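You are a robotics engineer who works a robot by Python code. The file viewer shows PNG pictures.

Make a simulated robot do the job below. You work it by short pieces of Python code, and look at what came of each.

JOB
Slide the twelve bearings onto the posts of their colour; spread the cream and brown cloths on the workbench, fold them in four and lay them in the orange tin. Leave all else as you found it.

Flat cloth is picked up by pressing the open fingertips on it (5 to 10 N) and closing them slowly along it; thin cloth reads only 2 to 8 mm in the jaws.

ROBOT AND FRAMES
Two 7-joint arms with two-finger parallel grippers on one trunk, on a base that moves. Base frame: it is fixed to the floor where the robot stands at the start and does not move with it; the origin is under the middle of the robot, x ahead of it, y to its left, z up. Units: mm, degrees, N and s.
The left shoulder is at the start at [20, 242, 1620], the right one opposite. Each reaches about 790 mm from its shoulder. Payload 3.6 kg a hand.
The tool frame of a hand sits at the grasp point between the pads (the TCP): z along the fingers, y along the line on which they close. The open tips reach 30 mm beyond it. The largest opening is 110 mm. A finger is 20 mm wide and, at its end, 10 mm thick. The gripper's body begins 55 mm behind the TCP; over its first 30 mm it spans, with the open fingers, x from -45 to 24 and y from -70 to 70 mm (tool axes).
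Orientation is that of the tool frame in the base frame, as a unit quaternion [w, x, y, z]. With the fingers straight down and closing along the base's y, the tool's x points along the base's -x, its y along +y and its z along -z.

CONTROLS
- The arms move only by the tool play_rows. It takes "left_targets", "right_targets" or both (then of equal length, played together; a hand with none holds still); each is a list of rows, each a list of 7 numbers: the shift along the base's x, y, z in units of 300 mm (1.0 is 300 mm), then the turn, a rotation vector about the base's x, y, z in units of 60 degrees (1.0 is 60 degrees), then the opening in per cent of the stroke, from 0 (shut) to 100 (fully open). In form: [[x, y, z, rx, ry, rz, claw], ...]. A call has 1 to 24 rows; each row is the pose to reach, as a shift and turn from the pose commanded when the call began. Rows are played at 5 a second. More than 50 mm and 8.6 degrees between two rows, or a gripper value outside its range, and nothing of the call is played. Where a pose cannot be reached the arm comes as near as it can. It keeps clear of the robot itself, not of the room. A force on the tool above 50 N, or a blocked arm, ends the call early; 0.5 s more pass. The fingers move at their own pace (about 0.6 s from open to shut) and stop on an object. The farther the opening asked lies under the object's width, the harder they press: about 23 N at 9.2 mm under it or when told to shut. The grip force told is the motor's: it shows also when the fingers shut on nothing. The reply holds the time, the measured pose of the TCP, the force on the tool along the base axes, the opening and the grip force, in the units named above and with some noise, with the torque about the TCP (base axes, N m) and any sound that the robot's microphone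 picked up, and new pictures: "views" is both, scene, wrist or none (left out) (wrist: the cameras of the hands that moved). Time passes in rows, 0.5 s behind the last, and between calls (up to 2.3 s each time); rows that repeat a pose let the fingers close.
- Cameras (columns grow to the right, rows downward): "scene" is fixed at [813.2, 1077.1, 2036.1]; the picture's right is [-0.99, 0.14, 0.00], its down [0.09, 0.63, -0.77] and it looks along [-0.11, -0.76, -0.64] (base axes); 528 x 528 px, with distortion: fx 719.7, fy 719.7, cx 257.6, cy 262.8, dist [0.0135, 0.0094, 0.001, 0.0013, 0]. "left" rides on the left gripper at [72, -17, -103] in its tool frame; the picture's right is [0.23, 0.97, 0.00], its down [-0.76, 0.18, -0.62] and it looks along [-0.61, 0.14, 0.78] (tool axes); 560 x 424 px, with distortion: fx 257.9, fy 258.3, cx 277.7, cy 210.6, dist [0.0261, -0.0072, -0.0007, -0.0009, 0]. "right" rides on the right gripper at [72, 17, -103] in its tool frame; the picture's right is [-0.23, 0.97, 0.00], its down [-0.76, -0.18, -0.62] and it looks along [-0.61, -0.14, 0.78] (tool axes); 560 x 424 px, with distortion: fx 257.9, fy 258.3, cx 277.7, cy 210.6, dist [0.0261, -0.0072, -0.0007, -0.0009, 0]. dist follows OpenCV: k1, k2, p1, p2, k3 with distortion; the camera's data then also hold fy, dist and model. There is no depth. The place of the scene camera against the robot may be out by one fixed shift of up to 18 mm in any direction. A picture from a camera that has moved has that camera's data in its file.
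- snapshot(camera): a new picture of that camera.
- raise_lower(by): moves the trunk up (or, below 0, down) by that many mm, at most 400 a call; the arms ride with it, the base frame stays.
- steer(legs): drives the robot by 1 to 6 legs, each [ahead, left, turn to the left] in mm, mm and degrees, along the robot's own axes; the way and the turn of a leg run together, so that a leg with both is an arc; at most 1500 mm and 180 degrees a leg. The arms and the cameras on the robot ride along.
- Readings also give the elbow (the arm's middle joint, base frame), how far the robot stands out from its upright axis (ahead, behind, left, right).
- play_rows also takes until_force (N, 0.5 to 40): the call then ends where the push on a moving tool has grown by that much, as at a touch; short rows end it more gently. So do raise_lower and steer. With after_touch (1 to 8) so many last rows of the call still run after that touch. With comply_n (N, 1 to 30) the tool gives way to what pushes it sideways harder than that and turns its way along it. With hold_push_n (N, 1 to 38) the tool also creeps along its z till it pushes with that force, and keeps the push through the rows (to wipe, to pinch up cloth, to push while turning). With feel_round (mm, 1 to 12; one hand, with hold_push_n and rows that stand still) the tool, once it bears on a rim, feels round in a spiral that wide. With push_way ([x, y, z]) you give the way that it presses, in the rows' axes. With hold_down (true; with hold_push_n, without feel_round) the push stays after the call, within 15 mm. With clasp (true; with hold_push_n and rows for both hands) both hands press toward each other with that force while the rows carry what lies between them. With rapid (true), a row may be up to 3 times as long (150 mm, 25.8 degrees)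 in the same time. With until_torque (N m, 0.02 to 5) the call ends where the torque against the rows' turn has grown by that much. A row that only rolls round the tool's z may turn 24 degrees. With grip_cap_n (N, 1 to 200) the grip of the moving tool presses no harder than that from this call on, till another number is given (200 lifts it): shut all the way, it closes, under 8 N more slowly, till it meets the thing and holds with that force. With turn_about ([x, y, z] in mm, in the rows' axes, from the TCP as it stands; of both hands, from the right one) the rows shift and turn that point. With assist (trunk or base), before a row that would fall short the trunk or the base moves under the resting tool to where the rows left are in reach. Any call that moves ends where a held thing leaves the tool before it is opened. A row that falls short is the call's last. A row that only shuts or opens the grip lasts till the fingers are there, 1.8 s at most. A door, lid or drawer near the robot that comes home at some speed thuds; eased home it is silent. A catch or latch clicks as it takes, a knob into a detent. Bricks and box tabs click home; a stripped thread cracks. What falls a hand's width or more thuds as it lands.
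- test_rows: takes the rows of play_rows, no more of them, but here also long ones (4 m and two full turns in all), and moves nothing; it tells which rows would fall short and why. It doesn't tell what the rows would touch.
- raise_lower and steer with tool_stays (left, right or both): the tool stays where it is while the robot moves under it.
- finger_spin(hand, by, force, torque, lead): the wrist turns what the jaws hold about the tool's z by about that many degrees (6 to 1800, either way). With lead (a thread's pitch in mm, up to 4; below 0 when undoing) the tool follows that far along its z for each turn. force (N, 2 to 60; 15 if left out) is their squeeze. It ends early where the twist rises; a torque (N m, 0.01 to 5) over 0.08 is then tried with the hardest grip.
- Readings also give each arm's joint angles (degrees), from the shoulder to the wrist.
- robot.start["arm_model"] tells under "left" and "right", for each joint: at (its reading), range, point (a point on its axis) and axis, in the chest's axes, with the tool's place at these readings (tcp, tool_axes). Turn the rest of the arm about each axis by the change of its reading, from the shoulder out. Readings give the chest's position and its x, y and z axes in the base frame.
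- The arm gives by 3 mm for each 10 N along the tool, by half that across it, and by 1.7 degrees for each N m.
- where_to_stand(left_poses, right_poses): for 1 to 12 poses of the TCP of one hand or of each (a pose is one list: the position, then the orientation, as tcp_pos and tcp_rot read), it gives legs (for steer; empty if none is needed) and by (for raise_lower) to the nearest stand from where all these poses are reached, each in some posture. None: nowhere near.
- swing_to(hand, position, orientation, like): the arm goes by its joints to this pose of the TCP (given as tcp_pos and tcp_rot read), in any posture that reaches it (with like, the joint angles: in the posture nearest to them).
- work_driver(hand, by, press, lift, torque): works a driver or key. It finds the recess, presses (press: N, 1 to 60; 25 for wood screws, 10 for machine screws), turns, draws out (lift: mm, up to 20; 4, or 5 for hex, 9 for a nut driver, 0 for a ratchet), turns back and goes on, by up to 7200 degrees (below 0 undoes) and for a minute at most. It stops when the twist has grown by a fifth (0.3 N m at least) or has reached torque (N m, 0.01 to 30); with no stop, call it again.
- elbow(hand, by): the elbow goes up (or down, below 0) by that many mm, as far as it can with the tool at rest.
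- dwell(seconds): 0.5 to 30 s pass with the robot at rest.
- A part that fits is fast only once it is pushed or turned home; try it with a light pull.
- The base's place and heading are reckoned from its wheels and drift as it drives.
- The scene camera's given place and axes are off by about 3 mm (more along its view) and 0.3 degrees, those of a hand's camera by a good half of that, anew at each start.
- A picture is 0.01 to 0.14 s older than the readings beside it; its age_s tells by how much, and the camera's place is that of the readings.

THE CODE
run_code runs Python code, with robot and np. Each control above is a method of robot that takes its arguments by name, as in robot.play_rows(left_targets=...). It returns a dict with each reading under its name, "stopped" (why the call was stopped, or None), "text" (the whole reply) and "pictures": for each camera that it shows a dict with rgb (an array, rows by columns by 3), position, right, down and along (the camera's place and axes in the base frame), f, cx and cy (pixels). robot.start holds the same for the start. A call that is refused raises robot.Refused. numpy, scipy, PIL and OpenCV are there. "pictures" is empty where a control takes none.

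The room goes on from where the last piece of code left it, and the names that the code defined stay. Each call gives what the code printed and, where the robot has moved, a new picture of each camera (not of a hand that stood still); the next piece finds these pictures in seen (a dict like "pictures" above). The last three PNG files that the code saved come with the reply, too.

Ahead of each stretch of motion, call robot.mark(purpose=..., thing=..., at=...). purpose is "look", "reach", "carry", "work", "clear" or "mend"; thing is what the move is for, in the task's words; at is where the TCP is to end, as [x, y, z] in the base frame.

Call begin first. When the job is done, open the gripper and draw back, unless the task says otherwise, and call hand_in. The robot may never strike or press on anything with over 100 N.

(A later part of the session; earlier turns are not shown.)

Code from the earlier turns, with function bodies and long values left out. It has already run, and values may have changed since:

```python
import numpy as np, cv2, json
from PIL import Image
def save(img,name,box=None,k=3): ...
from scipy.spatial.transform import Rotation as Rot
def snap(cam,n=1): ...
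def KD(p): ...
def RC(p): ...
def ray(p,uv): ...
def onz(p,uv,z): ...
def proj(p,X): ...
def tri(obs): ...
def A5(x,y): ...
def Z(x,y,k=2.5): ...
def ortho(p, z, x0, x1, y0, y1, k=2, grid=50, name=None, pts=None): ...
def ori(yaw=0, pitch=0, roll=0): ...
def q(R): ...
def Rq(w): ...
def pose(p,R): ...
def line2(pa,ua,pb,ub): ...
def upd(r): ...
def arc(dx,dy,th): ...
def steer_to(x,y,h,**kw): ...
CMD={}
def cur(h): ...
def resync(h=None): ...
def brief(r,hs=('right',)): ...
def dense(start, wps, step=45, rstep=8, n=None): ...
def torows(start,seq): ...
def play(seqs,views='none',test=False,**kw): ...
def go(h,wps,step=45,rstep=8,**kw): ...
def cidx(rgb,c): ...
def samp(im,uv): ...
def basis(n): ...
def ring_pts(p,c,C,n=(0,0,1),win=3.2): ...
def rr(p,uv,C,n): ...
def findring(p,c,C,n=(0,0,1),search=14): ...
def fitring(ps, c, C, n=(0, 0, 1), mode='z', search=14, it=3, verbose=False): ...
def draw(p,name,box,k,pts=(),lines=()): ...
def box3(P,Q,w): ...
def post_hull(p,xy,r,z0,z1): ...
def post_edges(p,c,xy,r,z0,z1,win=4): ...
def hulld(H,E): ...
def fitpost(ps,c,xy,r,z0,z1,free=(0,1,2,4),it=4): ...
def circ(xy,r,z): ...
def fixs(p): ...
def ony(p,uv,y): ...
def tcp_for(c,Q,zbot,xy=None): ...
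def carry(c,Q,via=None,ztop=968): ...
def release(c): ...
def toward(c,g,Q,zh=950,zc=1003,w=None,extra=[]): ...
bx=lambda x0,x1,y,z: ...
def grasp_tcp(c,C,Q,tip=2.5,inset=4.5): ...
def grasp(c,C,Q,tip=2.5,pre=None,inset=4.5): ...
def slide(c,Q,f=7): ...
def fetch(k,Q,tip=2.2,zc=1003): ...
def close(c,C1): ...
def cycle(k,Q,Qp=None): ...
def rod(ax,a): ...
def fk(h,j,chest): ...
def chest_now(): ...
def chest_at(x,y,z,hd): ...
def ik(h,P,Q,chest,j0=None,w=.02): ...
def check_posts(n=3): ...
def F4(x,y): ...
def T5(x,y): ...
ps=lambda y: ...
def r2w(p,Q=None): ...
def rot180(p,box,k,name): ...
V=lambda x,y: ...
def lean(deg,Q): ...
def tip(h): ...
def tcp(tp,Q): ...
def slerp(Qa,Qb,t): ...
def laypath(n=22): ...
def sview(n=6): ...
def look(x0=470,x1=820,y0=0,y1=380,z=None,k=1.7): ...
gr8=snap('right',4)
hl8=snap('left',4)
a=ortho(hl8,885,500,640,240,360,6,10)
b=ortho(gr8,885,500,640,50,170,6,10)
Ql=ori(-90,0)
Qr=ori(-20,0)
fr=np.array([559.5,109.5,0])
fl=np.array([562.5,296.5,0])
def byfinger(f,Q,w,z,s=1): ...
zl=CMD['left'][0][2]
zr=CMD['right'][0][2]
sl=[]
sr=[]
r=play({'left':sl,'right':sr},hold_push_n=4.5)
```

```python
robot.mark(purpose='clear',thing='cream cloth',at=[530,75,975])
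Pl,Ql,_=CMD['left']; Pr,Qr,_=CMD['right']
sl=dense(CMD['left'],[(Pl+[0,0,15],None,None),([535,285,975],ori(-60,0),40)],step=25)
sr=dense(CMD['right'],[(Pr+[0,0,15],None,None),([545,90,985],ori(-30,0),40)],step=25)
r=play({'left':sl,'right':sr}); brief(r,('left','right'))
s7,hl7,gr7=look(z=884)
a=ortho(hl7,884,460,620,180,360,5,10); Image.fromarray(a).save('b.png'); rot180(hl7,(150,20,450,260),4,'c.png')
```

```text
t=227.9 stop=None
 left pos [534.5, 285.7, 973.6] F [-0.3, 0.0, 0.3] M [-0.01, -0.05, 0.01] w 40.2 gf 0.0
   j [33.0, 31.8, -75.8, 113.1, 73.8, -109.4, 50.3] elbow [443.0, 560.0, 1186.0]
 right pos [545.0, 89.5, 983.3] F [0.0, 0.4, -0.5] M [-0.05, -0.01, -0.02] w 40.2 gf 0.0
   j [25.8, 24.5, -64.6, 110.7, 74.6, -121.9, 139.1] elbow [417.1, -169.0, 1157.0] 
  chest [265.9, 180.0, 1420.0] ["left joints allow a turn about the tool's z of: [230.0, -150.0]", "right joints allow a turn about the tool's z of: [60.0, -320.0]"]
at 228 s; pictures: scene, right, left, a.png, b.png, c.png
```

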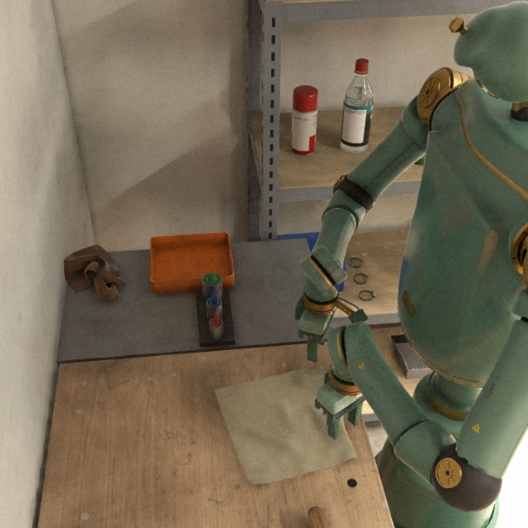

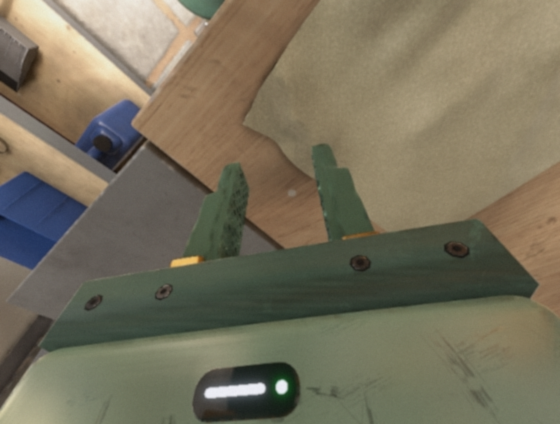

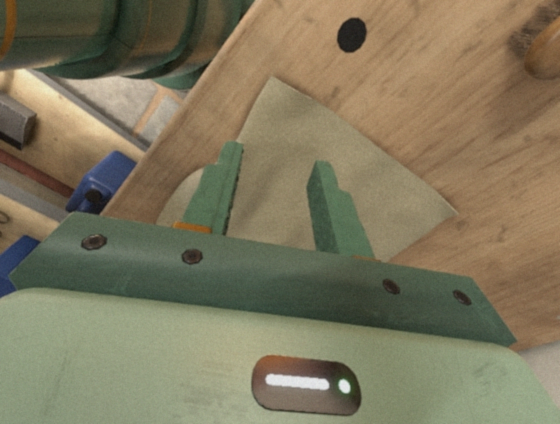

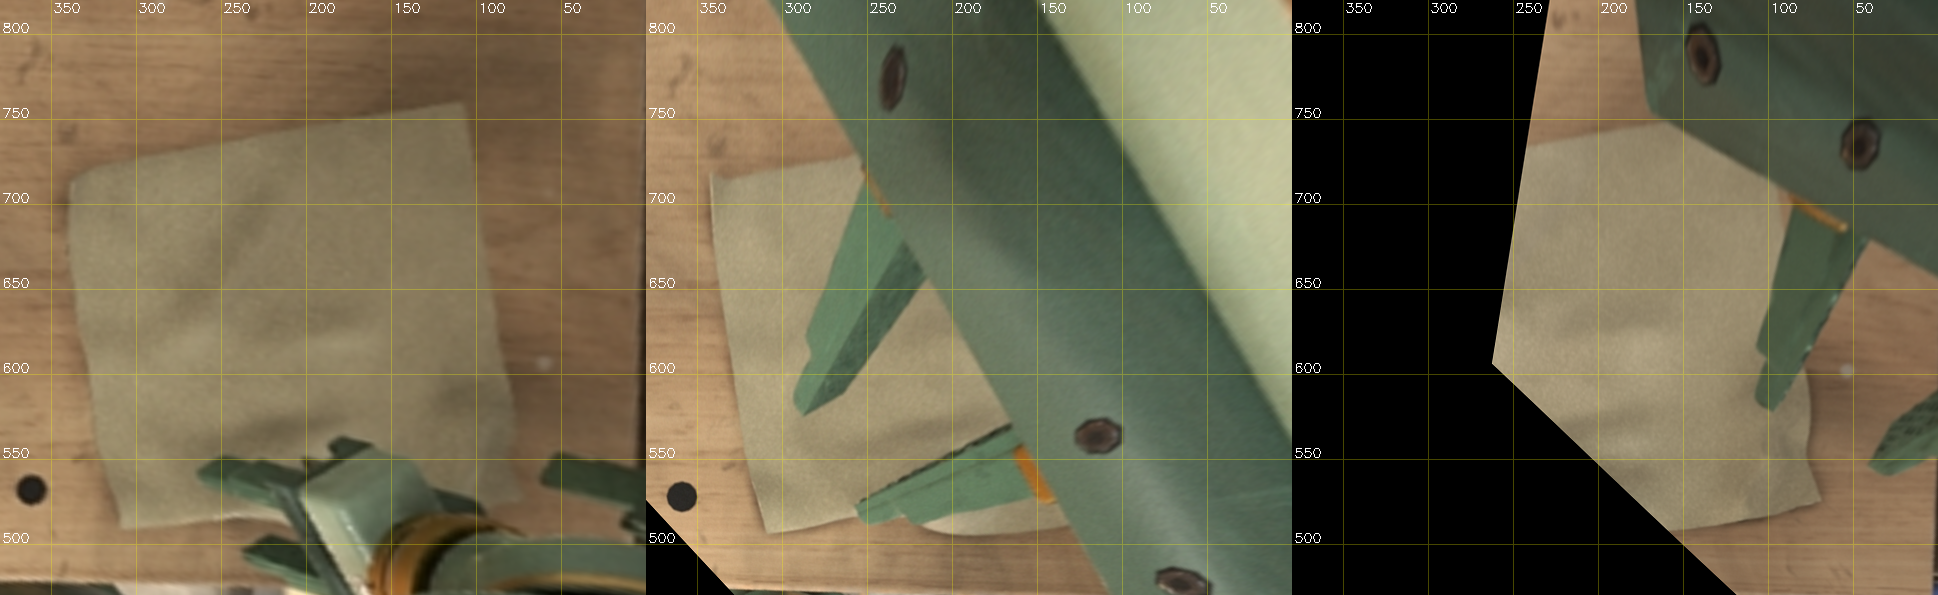

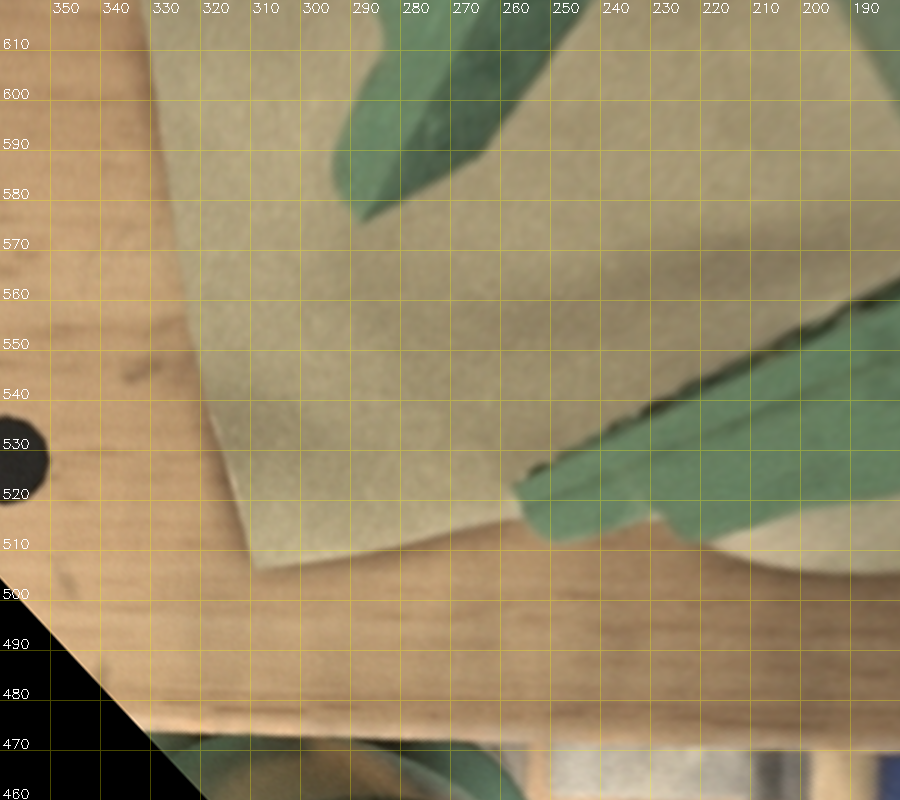

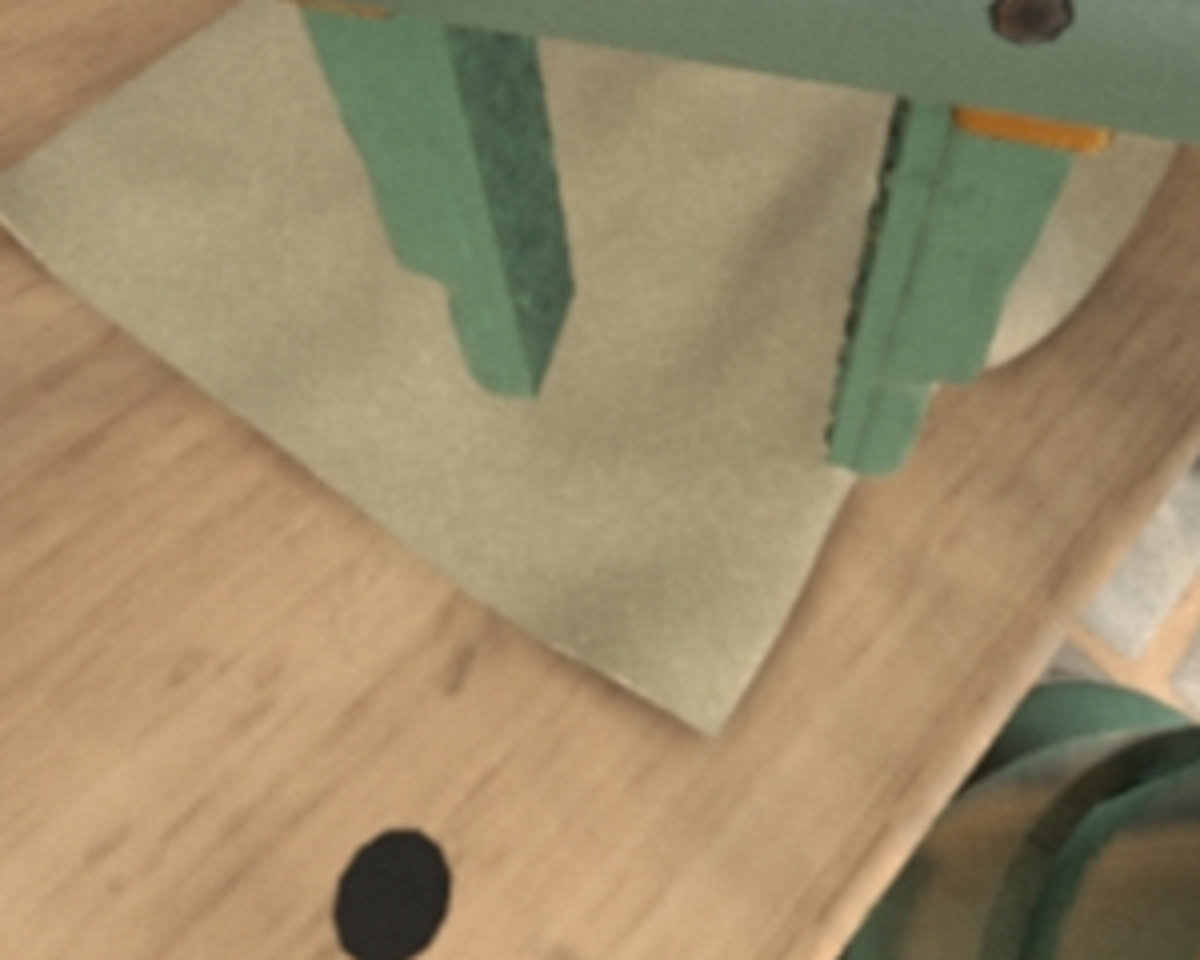

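```python
e1=np.array([np.cos(np.radians(9.8)),np.sin(np.radians(9.8)),0]); e2=np.array([-e1[1],e1[0],0])
robot.mark(purpose='reach',thing='near corners of the cream cloth',at=[545,92,912])
Ql=ori(-80,0); Qr=ori(100,0)
sr=dense(CMD['right'],[([545,90,970],ori(35,0),42),([545,92,945],Qr,42)],rstep=8.3)
sl=dense(CMD['left'],[([535,298.6,945],Ql,42)],step=3)
t=play({'left':sl,'right':sr},test=True)
if 'every row' in t['text']:
    r=play({'left':sl,'right':sr}); brief(r,('left','right'))
    gr8=snap('right',4); hl8=snap('left',4)
    def tips(h,P=None,Q=None,w=None):
        P0,Q0,w0=CMD[h]; P=P0 if P is None else P; Q=Q0 if Q is None else Q; w=w0 if w is None else w
        return [P+Q.apply([a,s*(w/2+b),0]) for s in(1,-1) for a in(-10,10) for b in(0,10)]
    a=ortho(hl8,883,480,620,240,360,6,10,pts=tips('left')); b=ortho(gr8,883,480,620,30,150,6,10,pts=tips('right'))
    Image.fromarray(np.hstack([a,b])).save('a.png')
```

```text
TEST 16 every row is in reach
t=231.5 stop=None
 left pos [534.9, 299.3, 944.0] F [-0.2, 0.3, 0.5] M [-0.03, -0.02, 0.02] w 40.2 gf 0.0
   j [32.6, 33.3, -78.5, 108.9, 68.9, -101.1, 25.4] elbow [439.0, 566.9, 1187.0]
 right pos [544.9, 92.0, 943.3] F [-1.2, 1.7, -1.1] M [-0.21, -0.19, -0.05] w 42.9 gf 0.0
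   j [37.3, 26.9, -82.7, 103.7, 70.6, -100.8, 7.1] elbow [457.9, -179.0, 1187.0] 
  chest [265.9, 180.0, 1420.0] ["left joints allow a turn about the tool's z of: [210.0, -180.0]", "right joints allow a turn about the tool's z of: [200.0, -190.0]"]
at 231 s; pictures: scene, right, left, a.png
```

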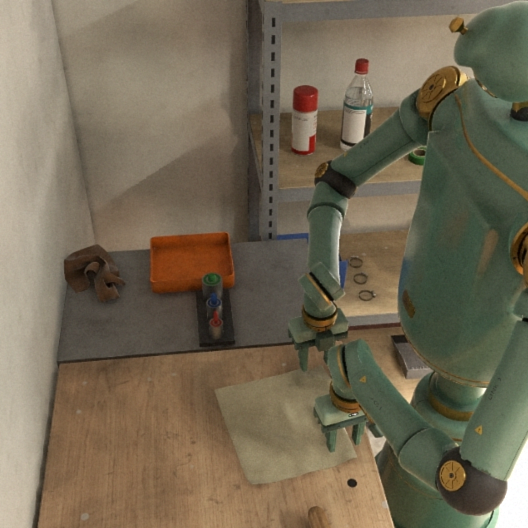

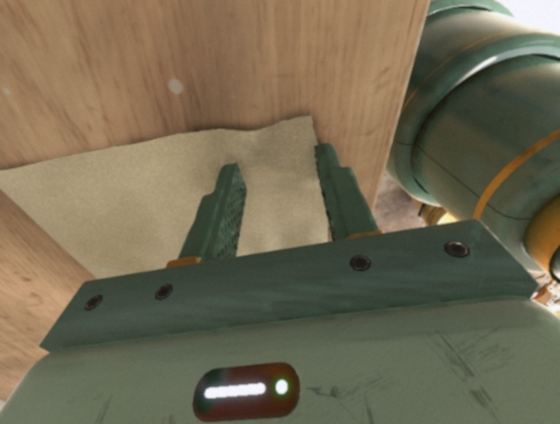

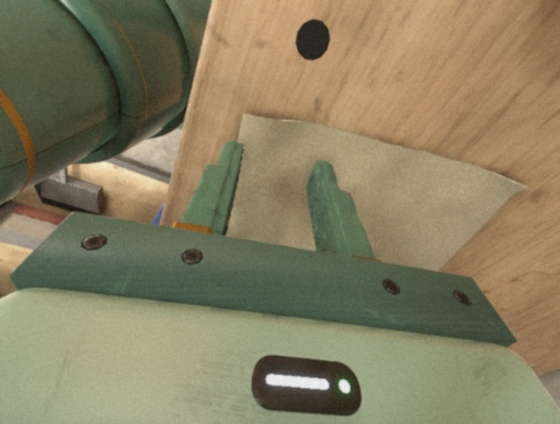

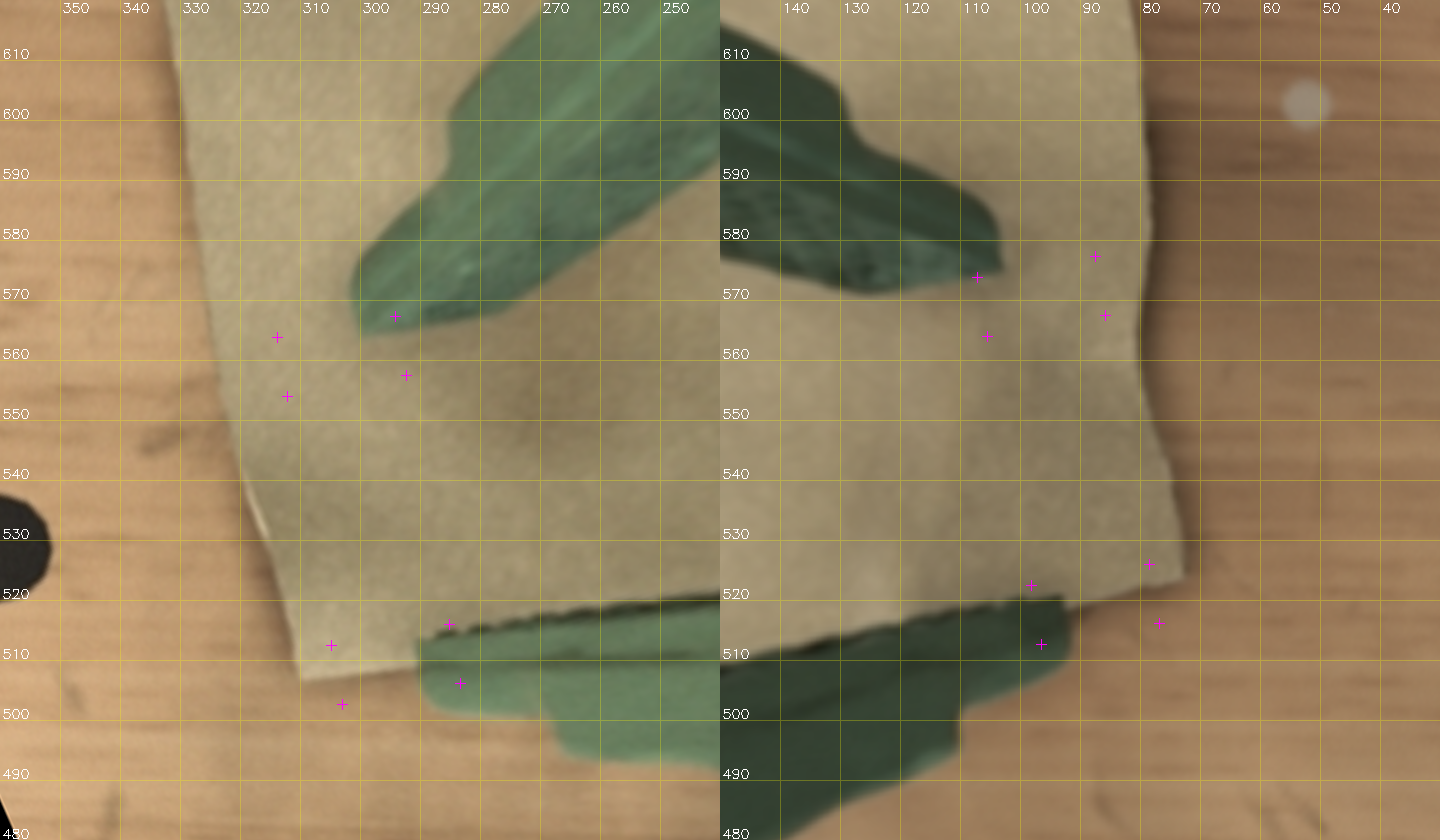

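```python
def pinch(hands,w0,push=7,nrow=7,settle=5):
    # hands: {hand:(tcp at start, Q, shift while closing)}
    r=play({h:dense(CMD[h],[(np.r_[P[:2],P[2]+10],Q,w0),(P,Q,w0)]) for h,(P,Q,d) in hands.items()})
    seqs={}
    for h,(P,Q,d) in hands.items():
        seqs[h]=[(P,Q,w0)]*settle+[(P+np.array(d)*i/nrow,Q,w0*(1-i/nrow)) for i in range(1,nrow+1)]+[(P+np.array(d),Q,0)]
    r=play(seqs,hold_push_n=push)
    for h in hands: CMD[h][2]=0
    brief(r,tuple(hands)); return r
r=pinch({'left':(np.array([537.5,299.5,914.]),Ql,e1*20),'right':(np.array([547,92.5,914.]),Qr,e1*20)},44)
gr8=snap('right',3); hl8=snap('left',3)
a=Image.fromarray(hl8['rgb']).crop((190,90,390,240)).resize((800,600),Image.BICUBIC); b=Image.fromarray(gr8['rgb']).crop((170,90,370,240)).resize((800,600),Image.BICUBIC)
Image.fromarray(np.hstack([np.array(a),np.array(b)])).save('a.png')
```

```text
t=235.1 stop=None
 left pos [555.9, 303.5, 911.7] F [-2.1, -0.1, 6.8] M [-0.01, 0.05, 0.02] w 7.0 gf 3.0
   j [32.3, 31.1, -77.9, 99.1, 66.4, -93.5, 16.7] elbow [441.0, 556.0, 1182.0]
 right pos [565.2, 95.6, 912.6] F [-3.5, 1.7, 7.6] M [-0.26, -0.16, -0.07] w 3.1 gf 18.6
   j [36.7, 23.8, -82.3, 93.9, 67.3, -93.6, -0.9] elbow [459.1, -163.0, 1181.0] 
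  chest [264.5, 179.6, 1420.1] ["left joints allow a turn about the tool's z of: [200.0, -190.0]", "right joints allow a turn about the tool's z of: [200.0, -180.0]"]
at 235 s; pictures: scene, right, left, a.png
```

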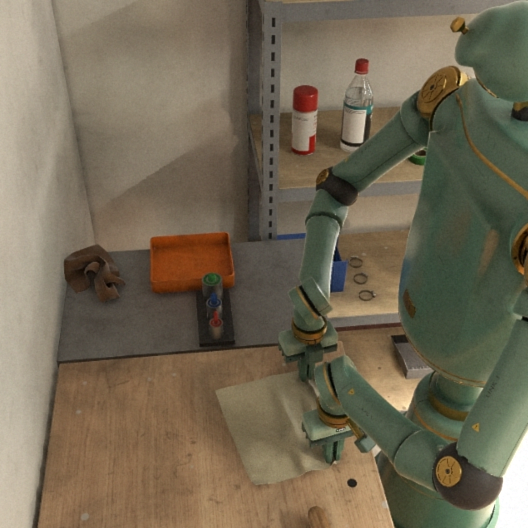

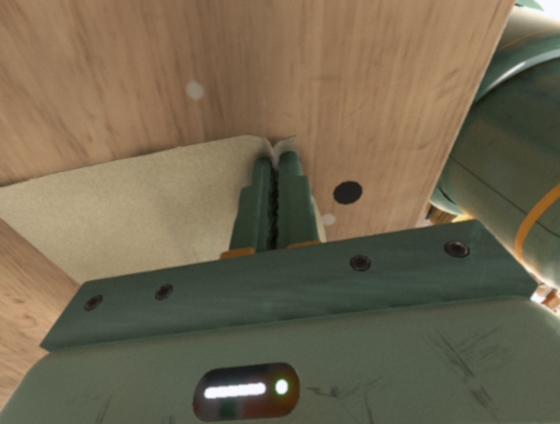

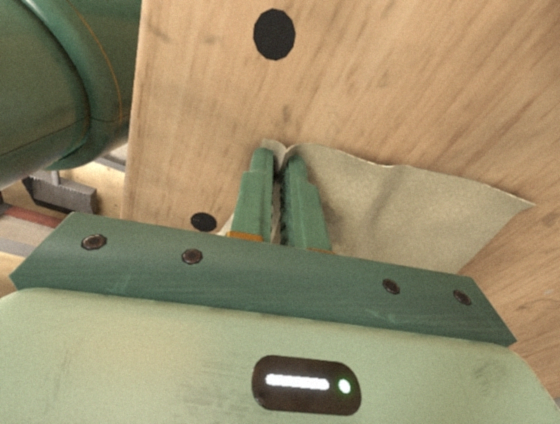

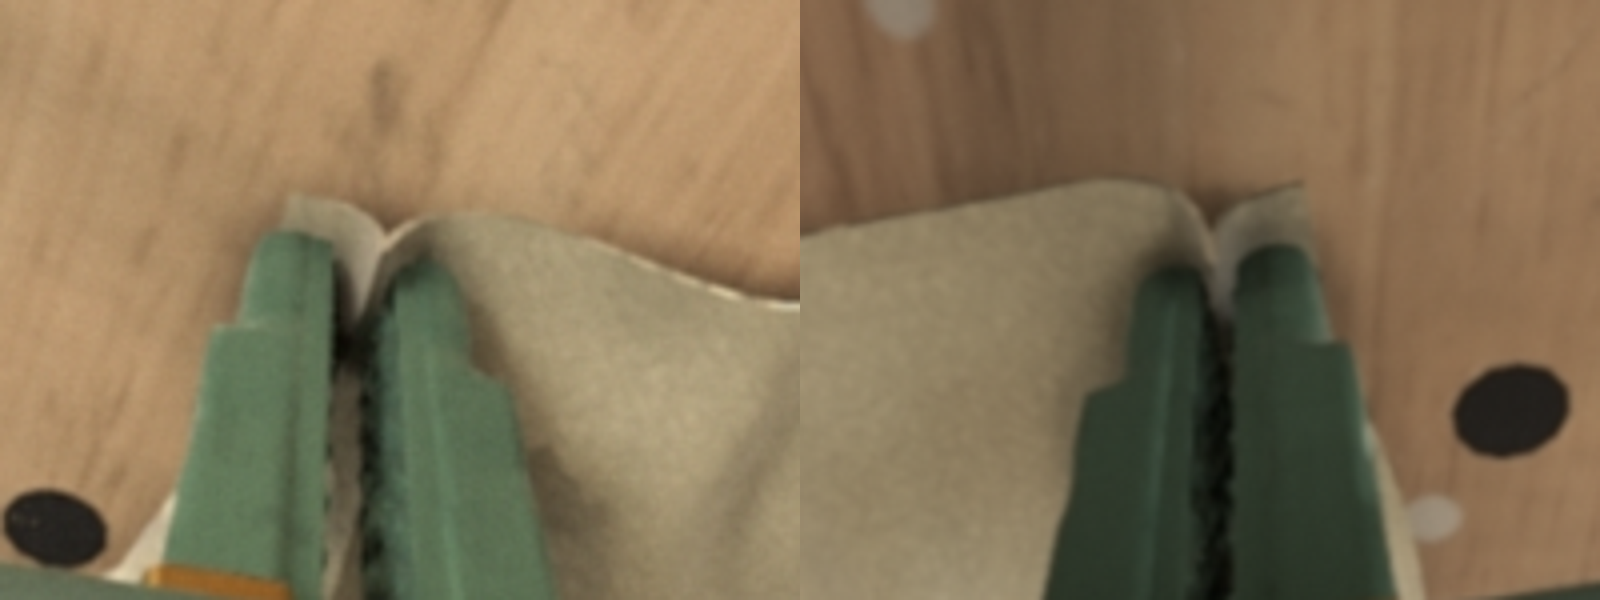

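```python
def arcrows(h,travel,H,hend,dirv,leanend=0,n=14,z0=None):
    P,Q,_=CMD[h]; t0=P+Q.apply([0,0,30]); out=[]
    ax=np.cross(dirv,[0,0,1])
    for i in range(1,n+1):
        t=i/n; a=np.pi*t
        s=travel*(1-np.cos(a))/2; z=H*np.sin(a)**.8*(1 if t<=.5 else 1)+hend*t**2 if t<1 else hend
        Qi=Rot.from_rotvec(ax*np.radians(leanend)*t)*Q
        out.append((tcp(t0+dirv*s+[0,0,z],Qi),Qi,0))
    return out
robot.mark(purpose='work',thing='cream cloth, first fold',at=[703,119,930])
r=play({h:[(CMD[h][0]+[0,0,1.5],CMD[h][1],0),(CMD[h][0]+[0,0,4],CMD[h][1],0)] for h in('left','right')}); brief(r,('left','right'))
assert 1<r['left_width']<6 and 1<r['right_width']<6
sr=arcrows('right',140,48,13,e1,-6); sl=arcrows('left',94,36,13,e1,-6)
t=play({'left':sl,'right':sr},test=True)
if 'every row' in t['text']:
    r=play({'left':sl,'right':sr}); brief(r,('left','right'))
    s7,hl7,gr7=look(z=886)
    a=Image.fromarray(hl7['rgb']).crop((120,70,480,270)).resize((900,500),Image.BICUBIC); b=Image.fromarray(gr7['rgb']).crop((100,70,460,270)).resize((900,500),Image.BICUBIC)
    Image.fromarray(np.hstack([np.array(a),np.array(b)])).save('b.png')
```

```text
t=236.1 stop=None
 left pos [556.7, 303.5, 913.7] F [0.0, 0.2, 0.5] M [-0.04, 0.01, 0.02] w 2.3 gf 22.2
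   j [32.3, 31.4, -77.9, 100.0, 66.0, -93.8, 17.3] elbow [439.8, 558.0, 1183.1]
 right pos [566.6, 95.0, 914.0] F [-1.1, 2.1, -0.3] M [-0.24, -0.18, -0.05] w 2.7 gf 18.1
   j [36.8, 24.0, -82.2, 94.4, 67.4, -93.8, -0.7] elbow [459.2, -163.9, 1180.8] 
  chest [266.2, 179.7, 1419.8] ["left joints allow a turn about the tool's z of: [200.0, -190.0]", "right joints allow a turn about the tool's z of: [200.0, -180.0]"]
TEST 14 every row is in reach
t=239.4 stop=None
 left pos [653.1, 320.0, 926.1] F [0.1, -0.2, 1.0] M [0.02, -0.02, 0.02] w 2.3 gf 21.3
   j [41.6, 25.3, -72.0, 79.0, 81.8, -94.9, -0.3] elbow [487.0, 528.0, 1202.9]
 right pos [707.5, 120.1, 926.2] F [-0.9, 1.6, -0.7] M [-0.19, -0.14, -0.02] w 2.7 gf 17.6
   j [49.6, 3.9, -74.2, 50.6, 81.3, -92.3, -27.0] elbow [524.2, -58.0, 1218.9] 
  chest [266.4, 180.0, 1419.9] ["left joints allow a turn about the tool's z of: [170.0, -170.0]", "right joints allow a turn about the tool's z of: [200.0, -140.0]"]
at 239 s; pictures: scene, right, left, a.png, b.png
```

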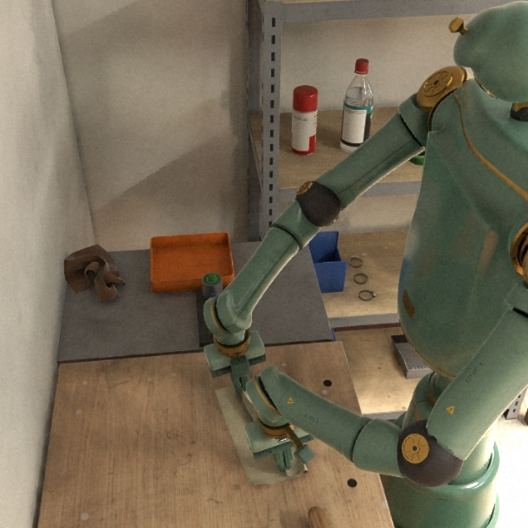

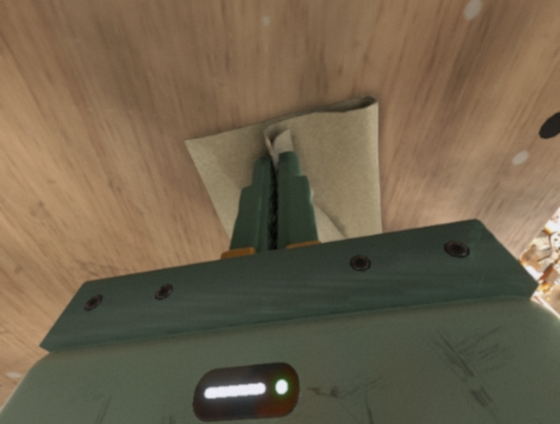

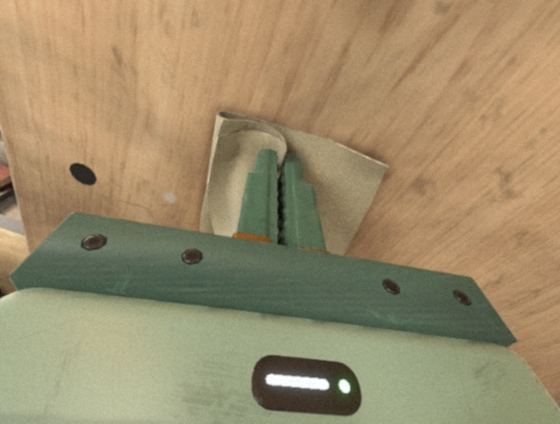

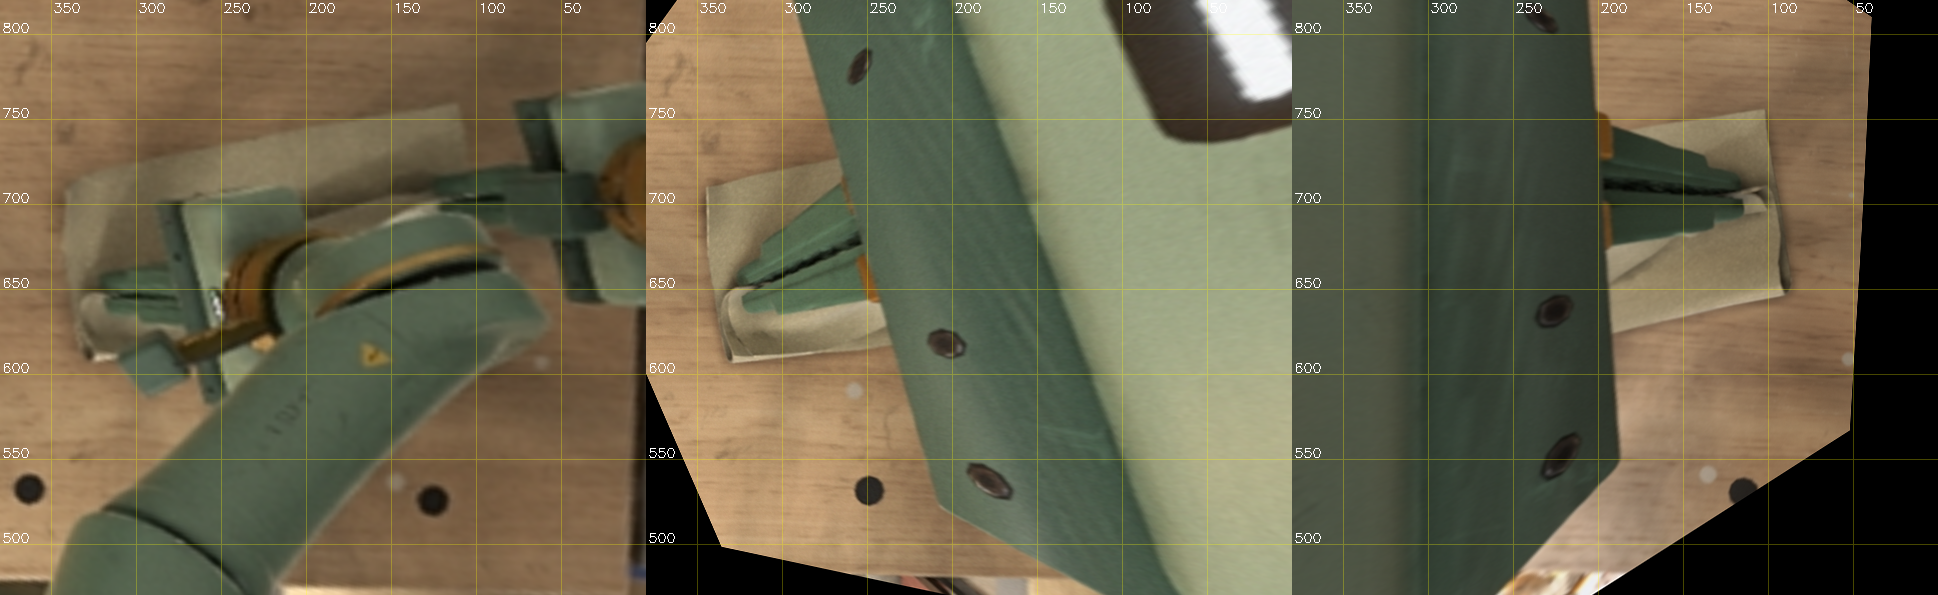

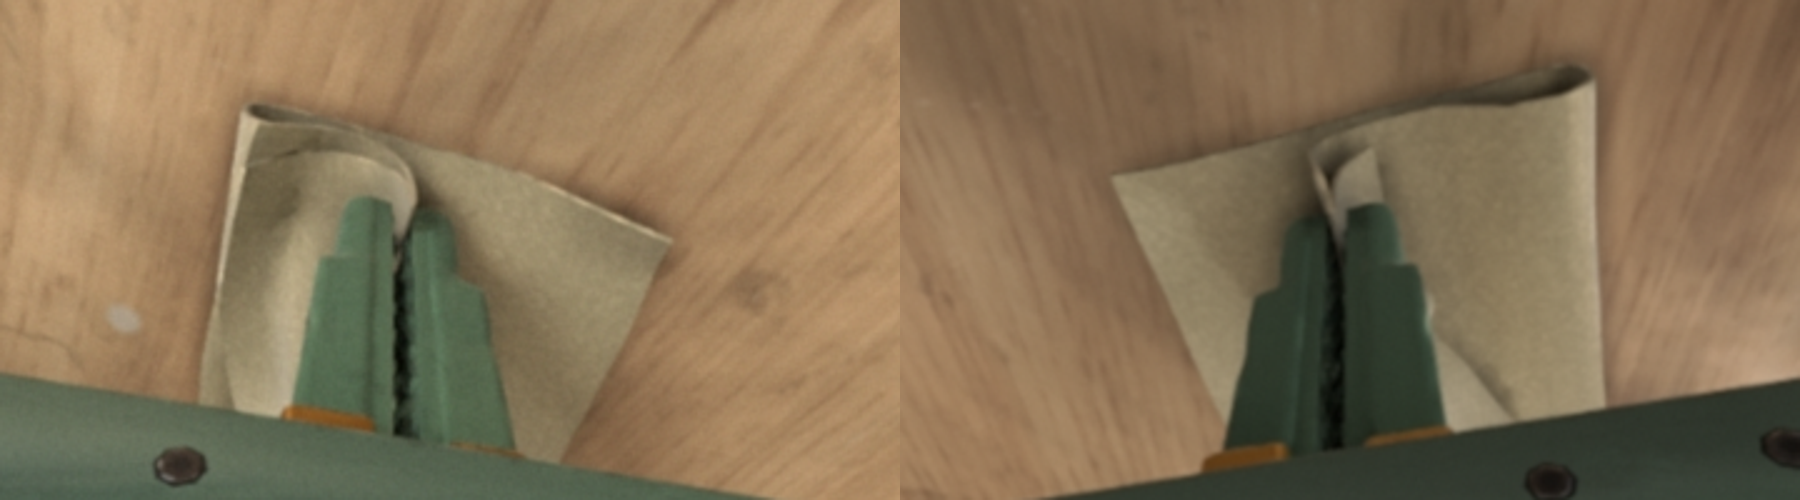

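```python
robot.mark(purpose='mend',thing='cream cloth, laying it flat again',at=[571,92,915])
tr0,tl0=tip('right'),tip('left'); Qr0,Ql0=CMD['right'][1],CMD['left'][1]
QR=ori(90,0); QL=ori(-90,0)
def path2(keys,n_list):
    # keys: list of (tip right, Q right, tip left, Q left)
    sr=[];sl=[]
    for (a,b),n in zip(zip(keys[:-1],keys[1:]),n_list):
        for i in range(1,n+1):
            t=i/n
            Qr=slerp(a[1],b[1],t); Ql=slerp(a[3],b[3],t)
            sr.append((tcp(np.array(a[0])*(1-t)+np.array(b[0])*t,Qr),Qr,0)); sl.append((tcp(np.array(a[2])*(1-t)+np.array(b[2])*t,Ql),Ql,0))
    return sr,sl
keys=[(tr0,Qr0,tl0,Ql0),
 ([735,112,1010],lean(6,ori(97)),[700,314,985],lean(6,ori(-83))),
 ([780,95,1105],lean(15,QR),[780,299,1074],lean(15,QL)),
 ([772,94,1078],lean(14,QR),[772,298,1047],lean(14,QL)),
 ([620,93,940],lean(0,QR),[634,298,932],lean(-10,QL)),
 ([575,93,915],lean(-6,QR),[598,298,920],lean(-22,QL))]
for k in keys: print(np.linalg.norm(np.array(k[0])-k[2]))
sr,sl=path2(keys,[5,5,3,10,4])
t=play({'left':sl,'right':sr},test=True)
if 'every row' in t['text']:
    r=play({'left':sl[:10],'right':sr[:10]}); r=play({'left':sl[10:],'right':sr[10:]}); brief(r,('left','right'))
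    s7,hl7,gr7=look(z=884)
    def both(hl,gr,name='b.png'):
        a=Image.fromarray(hl['rgb']).crop((120,50,480,270)).resize((900,550),Image.BICUBIC).rotate(180); b=Image.fromarray(gr['rgb']).crop((100,50,460,270)).resize((900,550),Image.BICUBIC).rotate(180)
        Image.fromarray(np.hstack([np.array(a),np.array(b)])).save(name)
    both(hl7,gr7)
```

```text
207.18713203285972
206.5284484036037
206.34194920083507
206.34194920083507
205.63316853076014
206.34679546821172
TEST 27 every row is in reach
t=245.9 stop=None
 left pos [610.6, 298.3, 946.1] F [-0.6, -0.2, 0.6] M [0.03, -0.13, 0.0] w 2.3 gf 21.5
   j [45.1, 21.9, -75.2, 76.5, 102.1, -108.6, -3.1] elbow [502.1, 510.0, 1209.0]
 right pos [578.7, 93.0, 942.0] F [-0.9, 1.3, -1.1] M [-0.16, -0.14, -0.02] w 2.7 gf 17.9
   j [40.9, 23.5, -80.0, 93.3, 80.7, -100.9, 9.2] elbow [477.0, -162.2, 1194.8] 
  chest [266.2, 179.8, 1419.9] ["left joints allow a turn about the tool's z of: [170.0, -180.0]", "right joints allow a turn about the tool's z of: [180.0, -180.0]"]
at 246 s; pictures: scene, right, left, a.png, b.png
```

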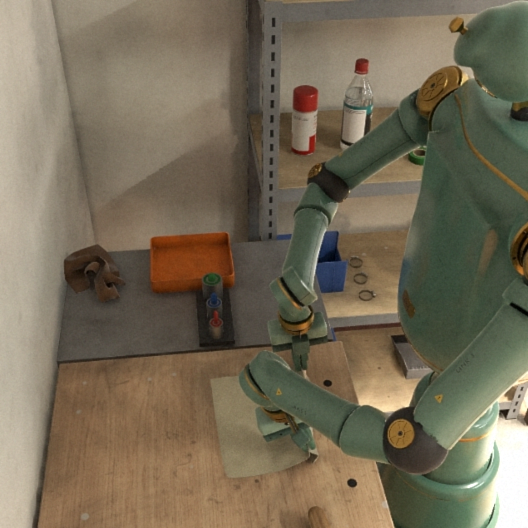

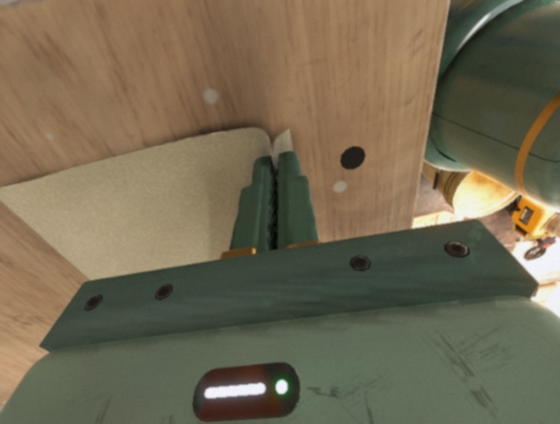

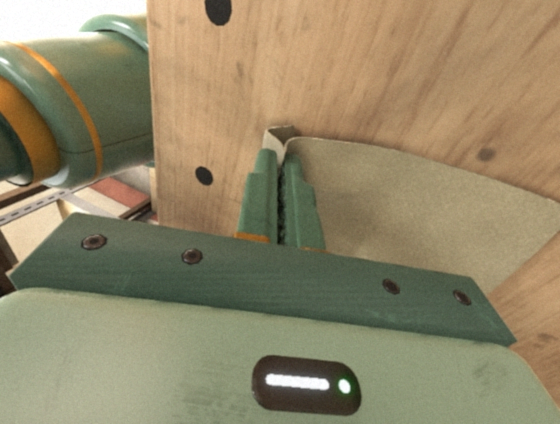

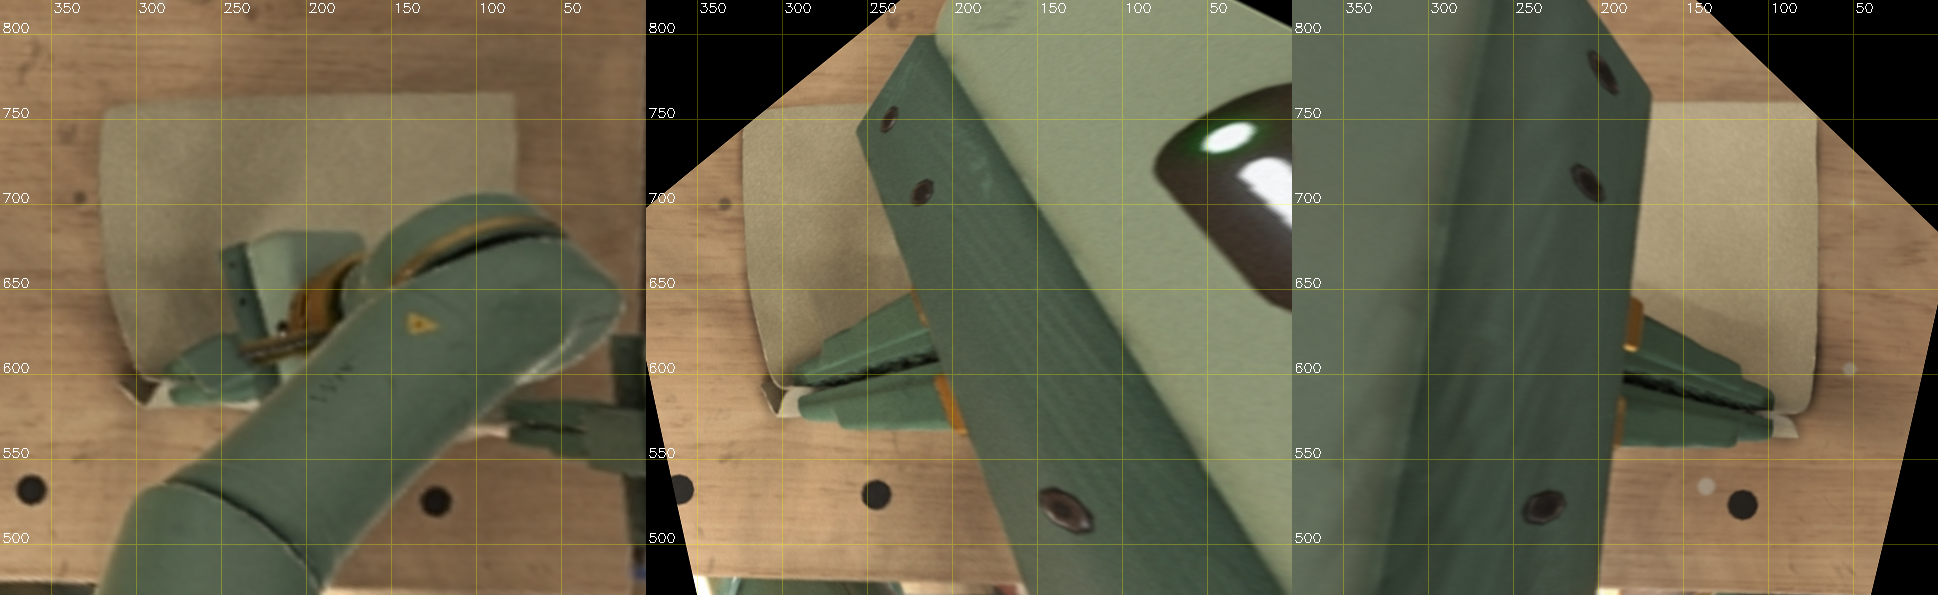

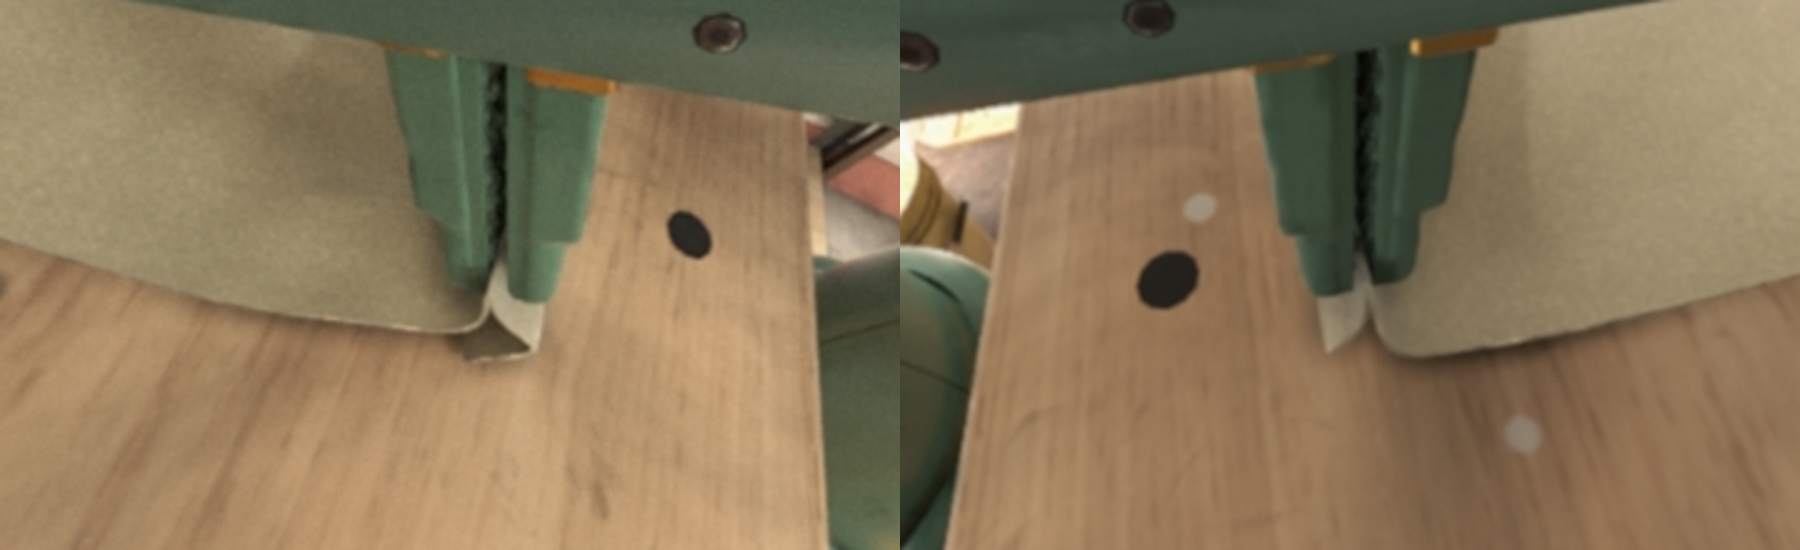

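```python
hl=snap('left',6)
def side(p,y,x0,x1,z0,z1,k=8,name='a.png'):
    xs=np.arange(x1,x0,-1/k); zs=np.arange(z1,z0,-1/k); X,Zz=np.meshgrid(xs,zs)
    uv=proj(p,np.stack([X,np.full_like(X,y),Zz],-1).reshape(-1,3)).astype(np.float32)
    im=np.ascontiguousarray(cv2.remap(p['rgb'],uv[:,0].reshape(X.shape),uv[:,1].reshape(X.shape),cv2.INTER_CUBIC)); ov=im.copy()
    for x in np.arange(np.ceil(x0/10)*10,x1,10): c=int((x1-x)*k); cv2.line(ov,(c,0),(c,9999),(255,255,0),1); cv2.putText(im,str(int(x)),(c+2,12),0,.4,(255,255,255),1)
    for z in np.arange(np.ceil(z0/10)*10,z1,10): c=int((z1-z)*k); cv2.line(ov,(0,c),(9999,c),(255,255,0),1); cv2.putText(im,str(int(z)),(2,c-2),0,.4,(255,255,255),1)
    im=cv2.addWeighted(im,.75,ov,.25,0); Image.fromarray(im).save(name)
side(hl,320,550,680,870,950)
save(hl['rgb'],'b.png',(240,110,330,175),14)
for tp,ln in [([598,298,912],-35),([598,298,912],-42),([570,298,912],-45),([570,298,912],-52)]:
    Qq=lean(ln,QL); print(tp,ln); go('left',[(tcp(tp,Qq),Qq,0)],test=True)
```

```text
[598, 298, 912] -35
TEST 2 every row is in reach
[598, 298, 912] -42
TEST 3 every row is in reach
[570, 298, 912] -45
TEST 3 every row is in reach
[570, 298, 912] -52
TEST 4 every row is in reach
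at 246 s; pictures: scene, a.png, b.png
```

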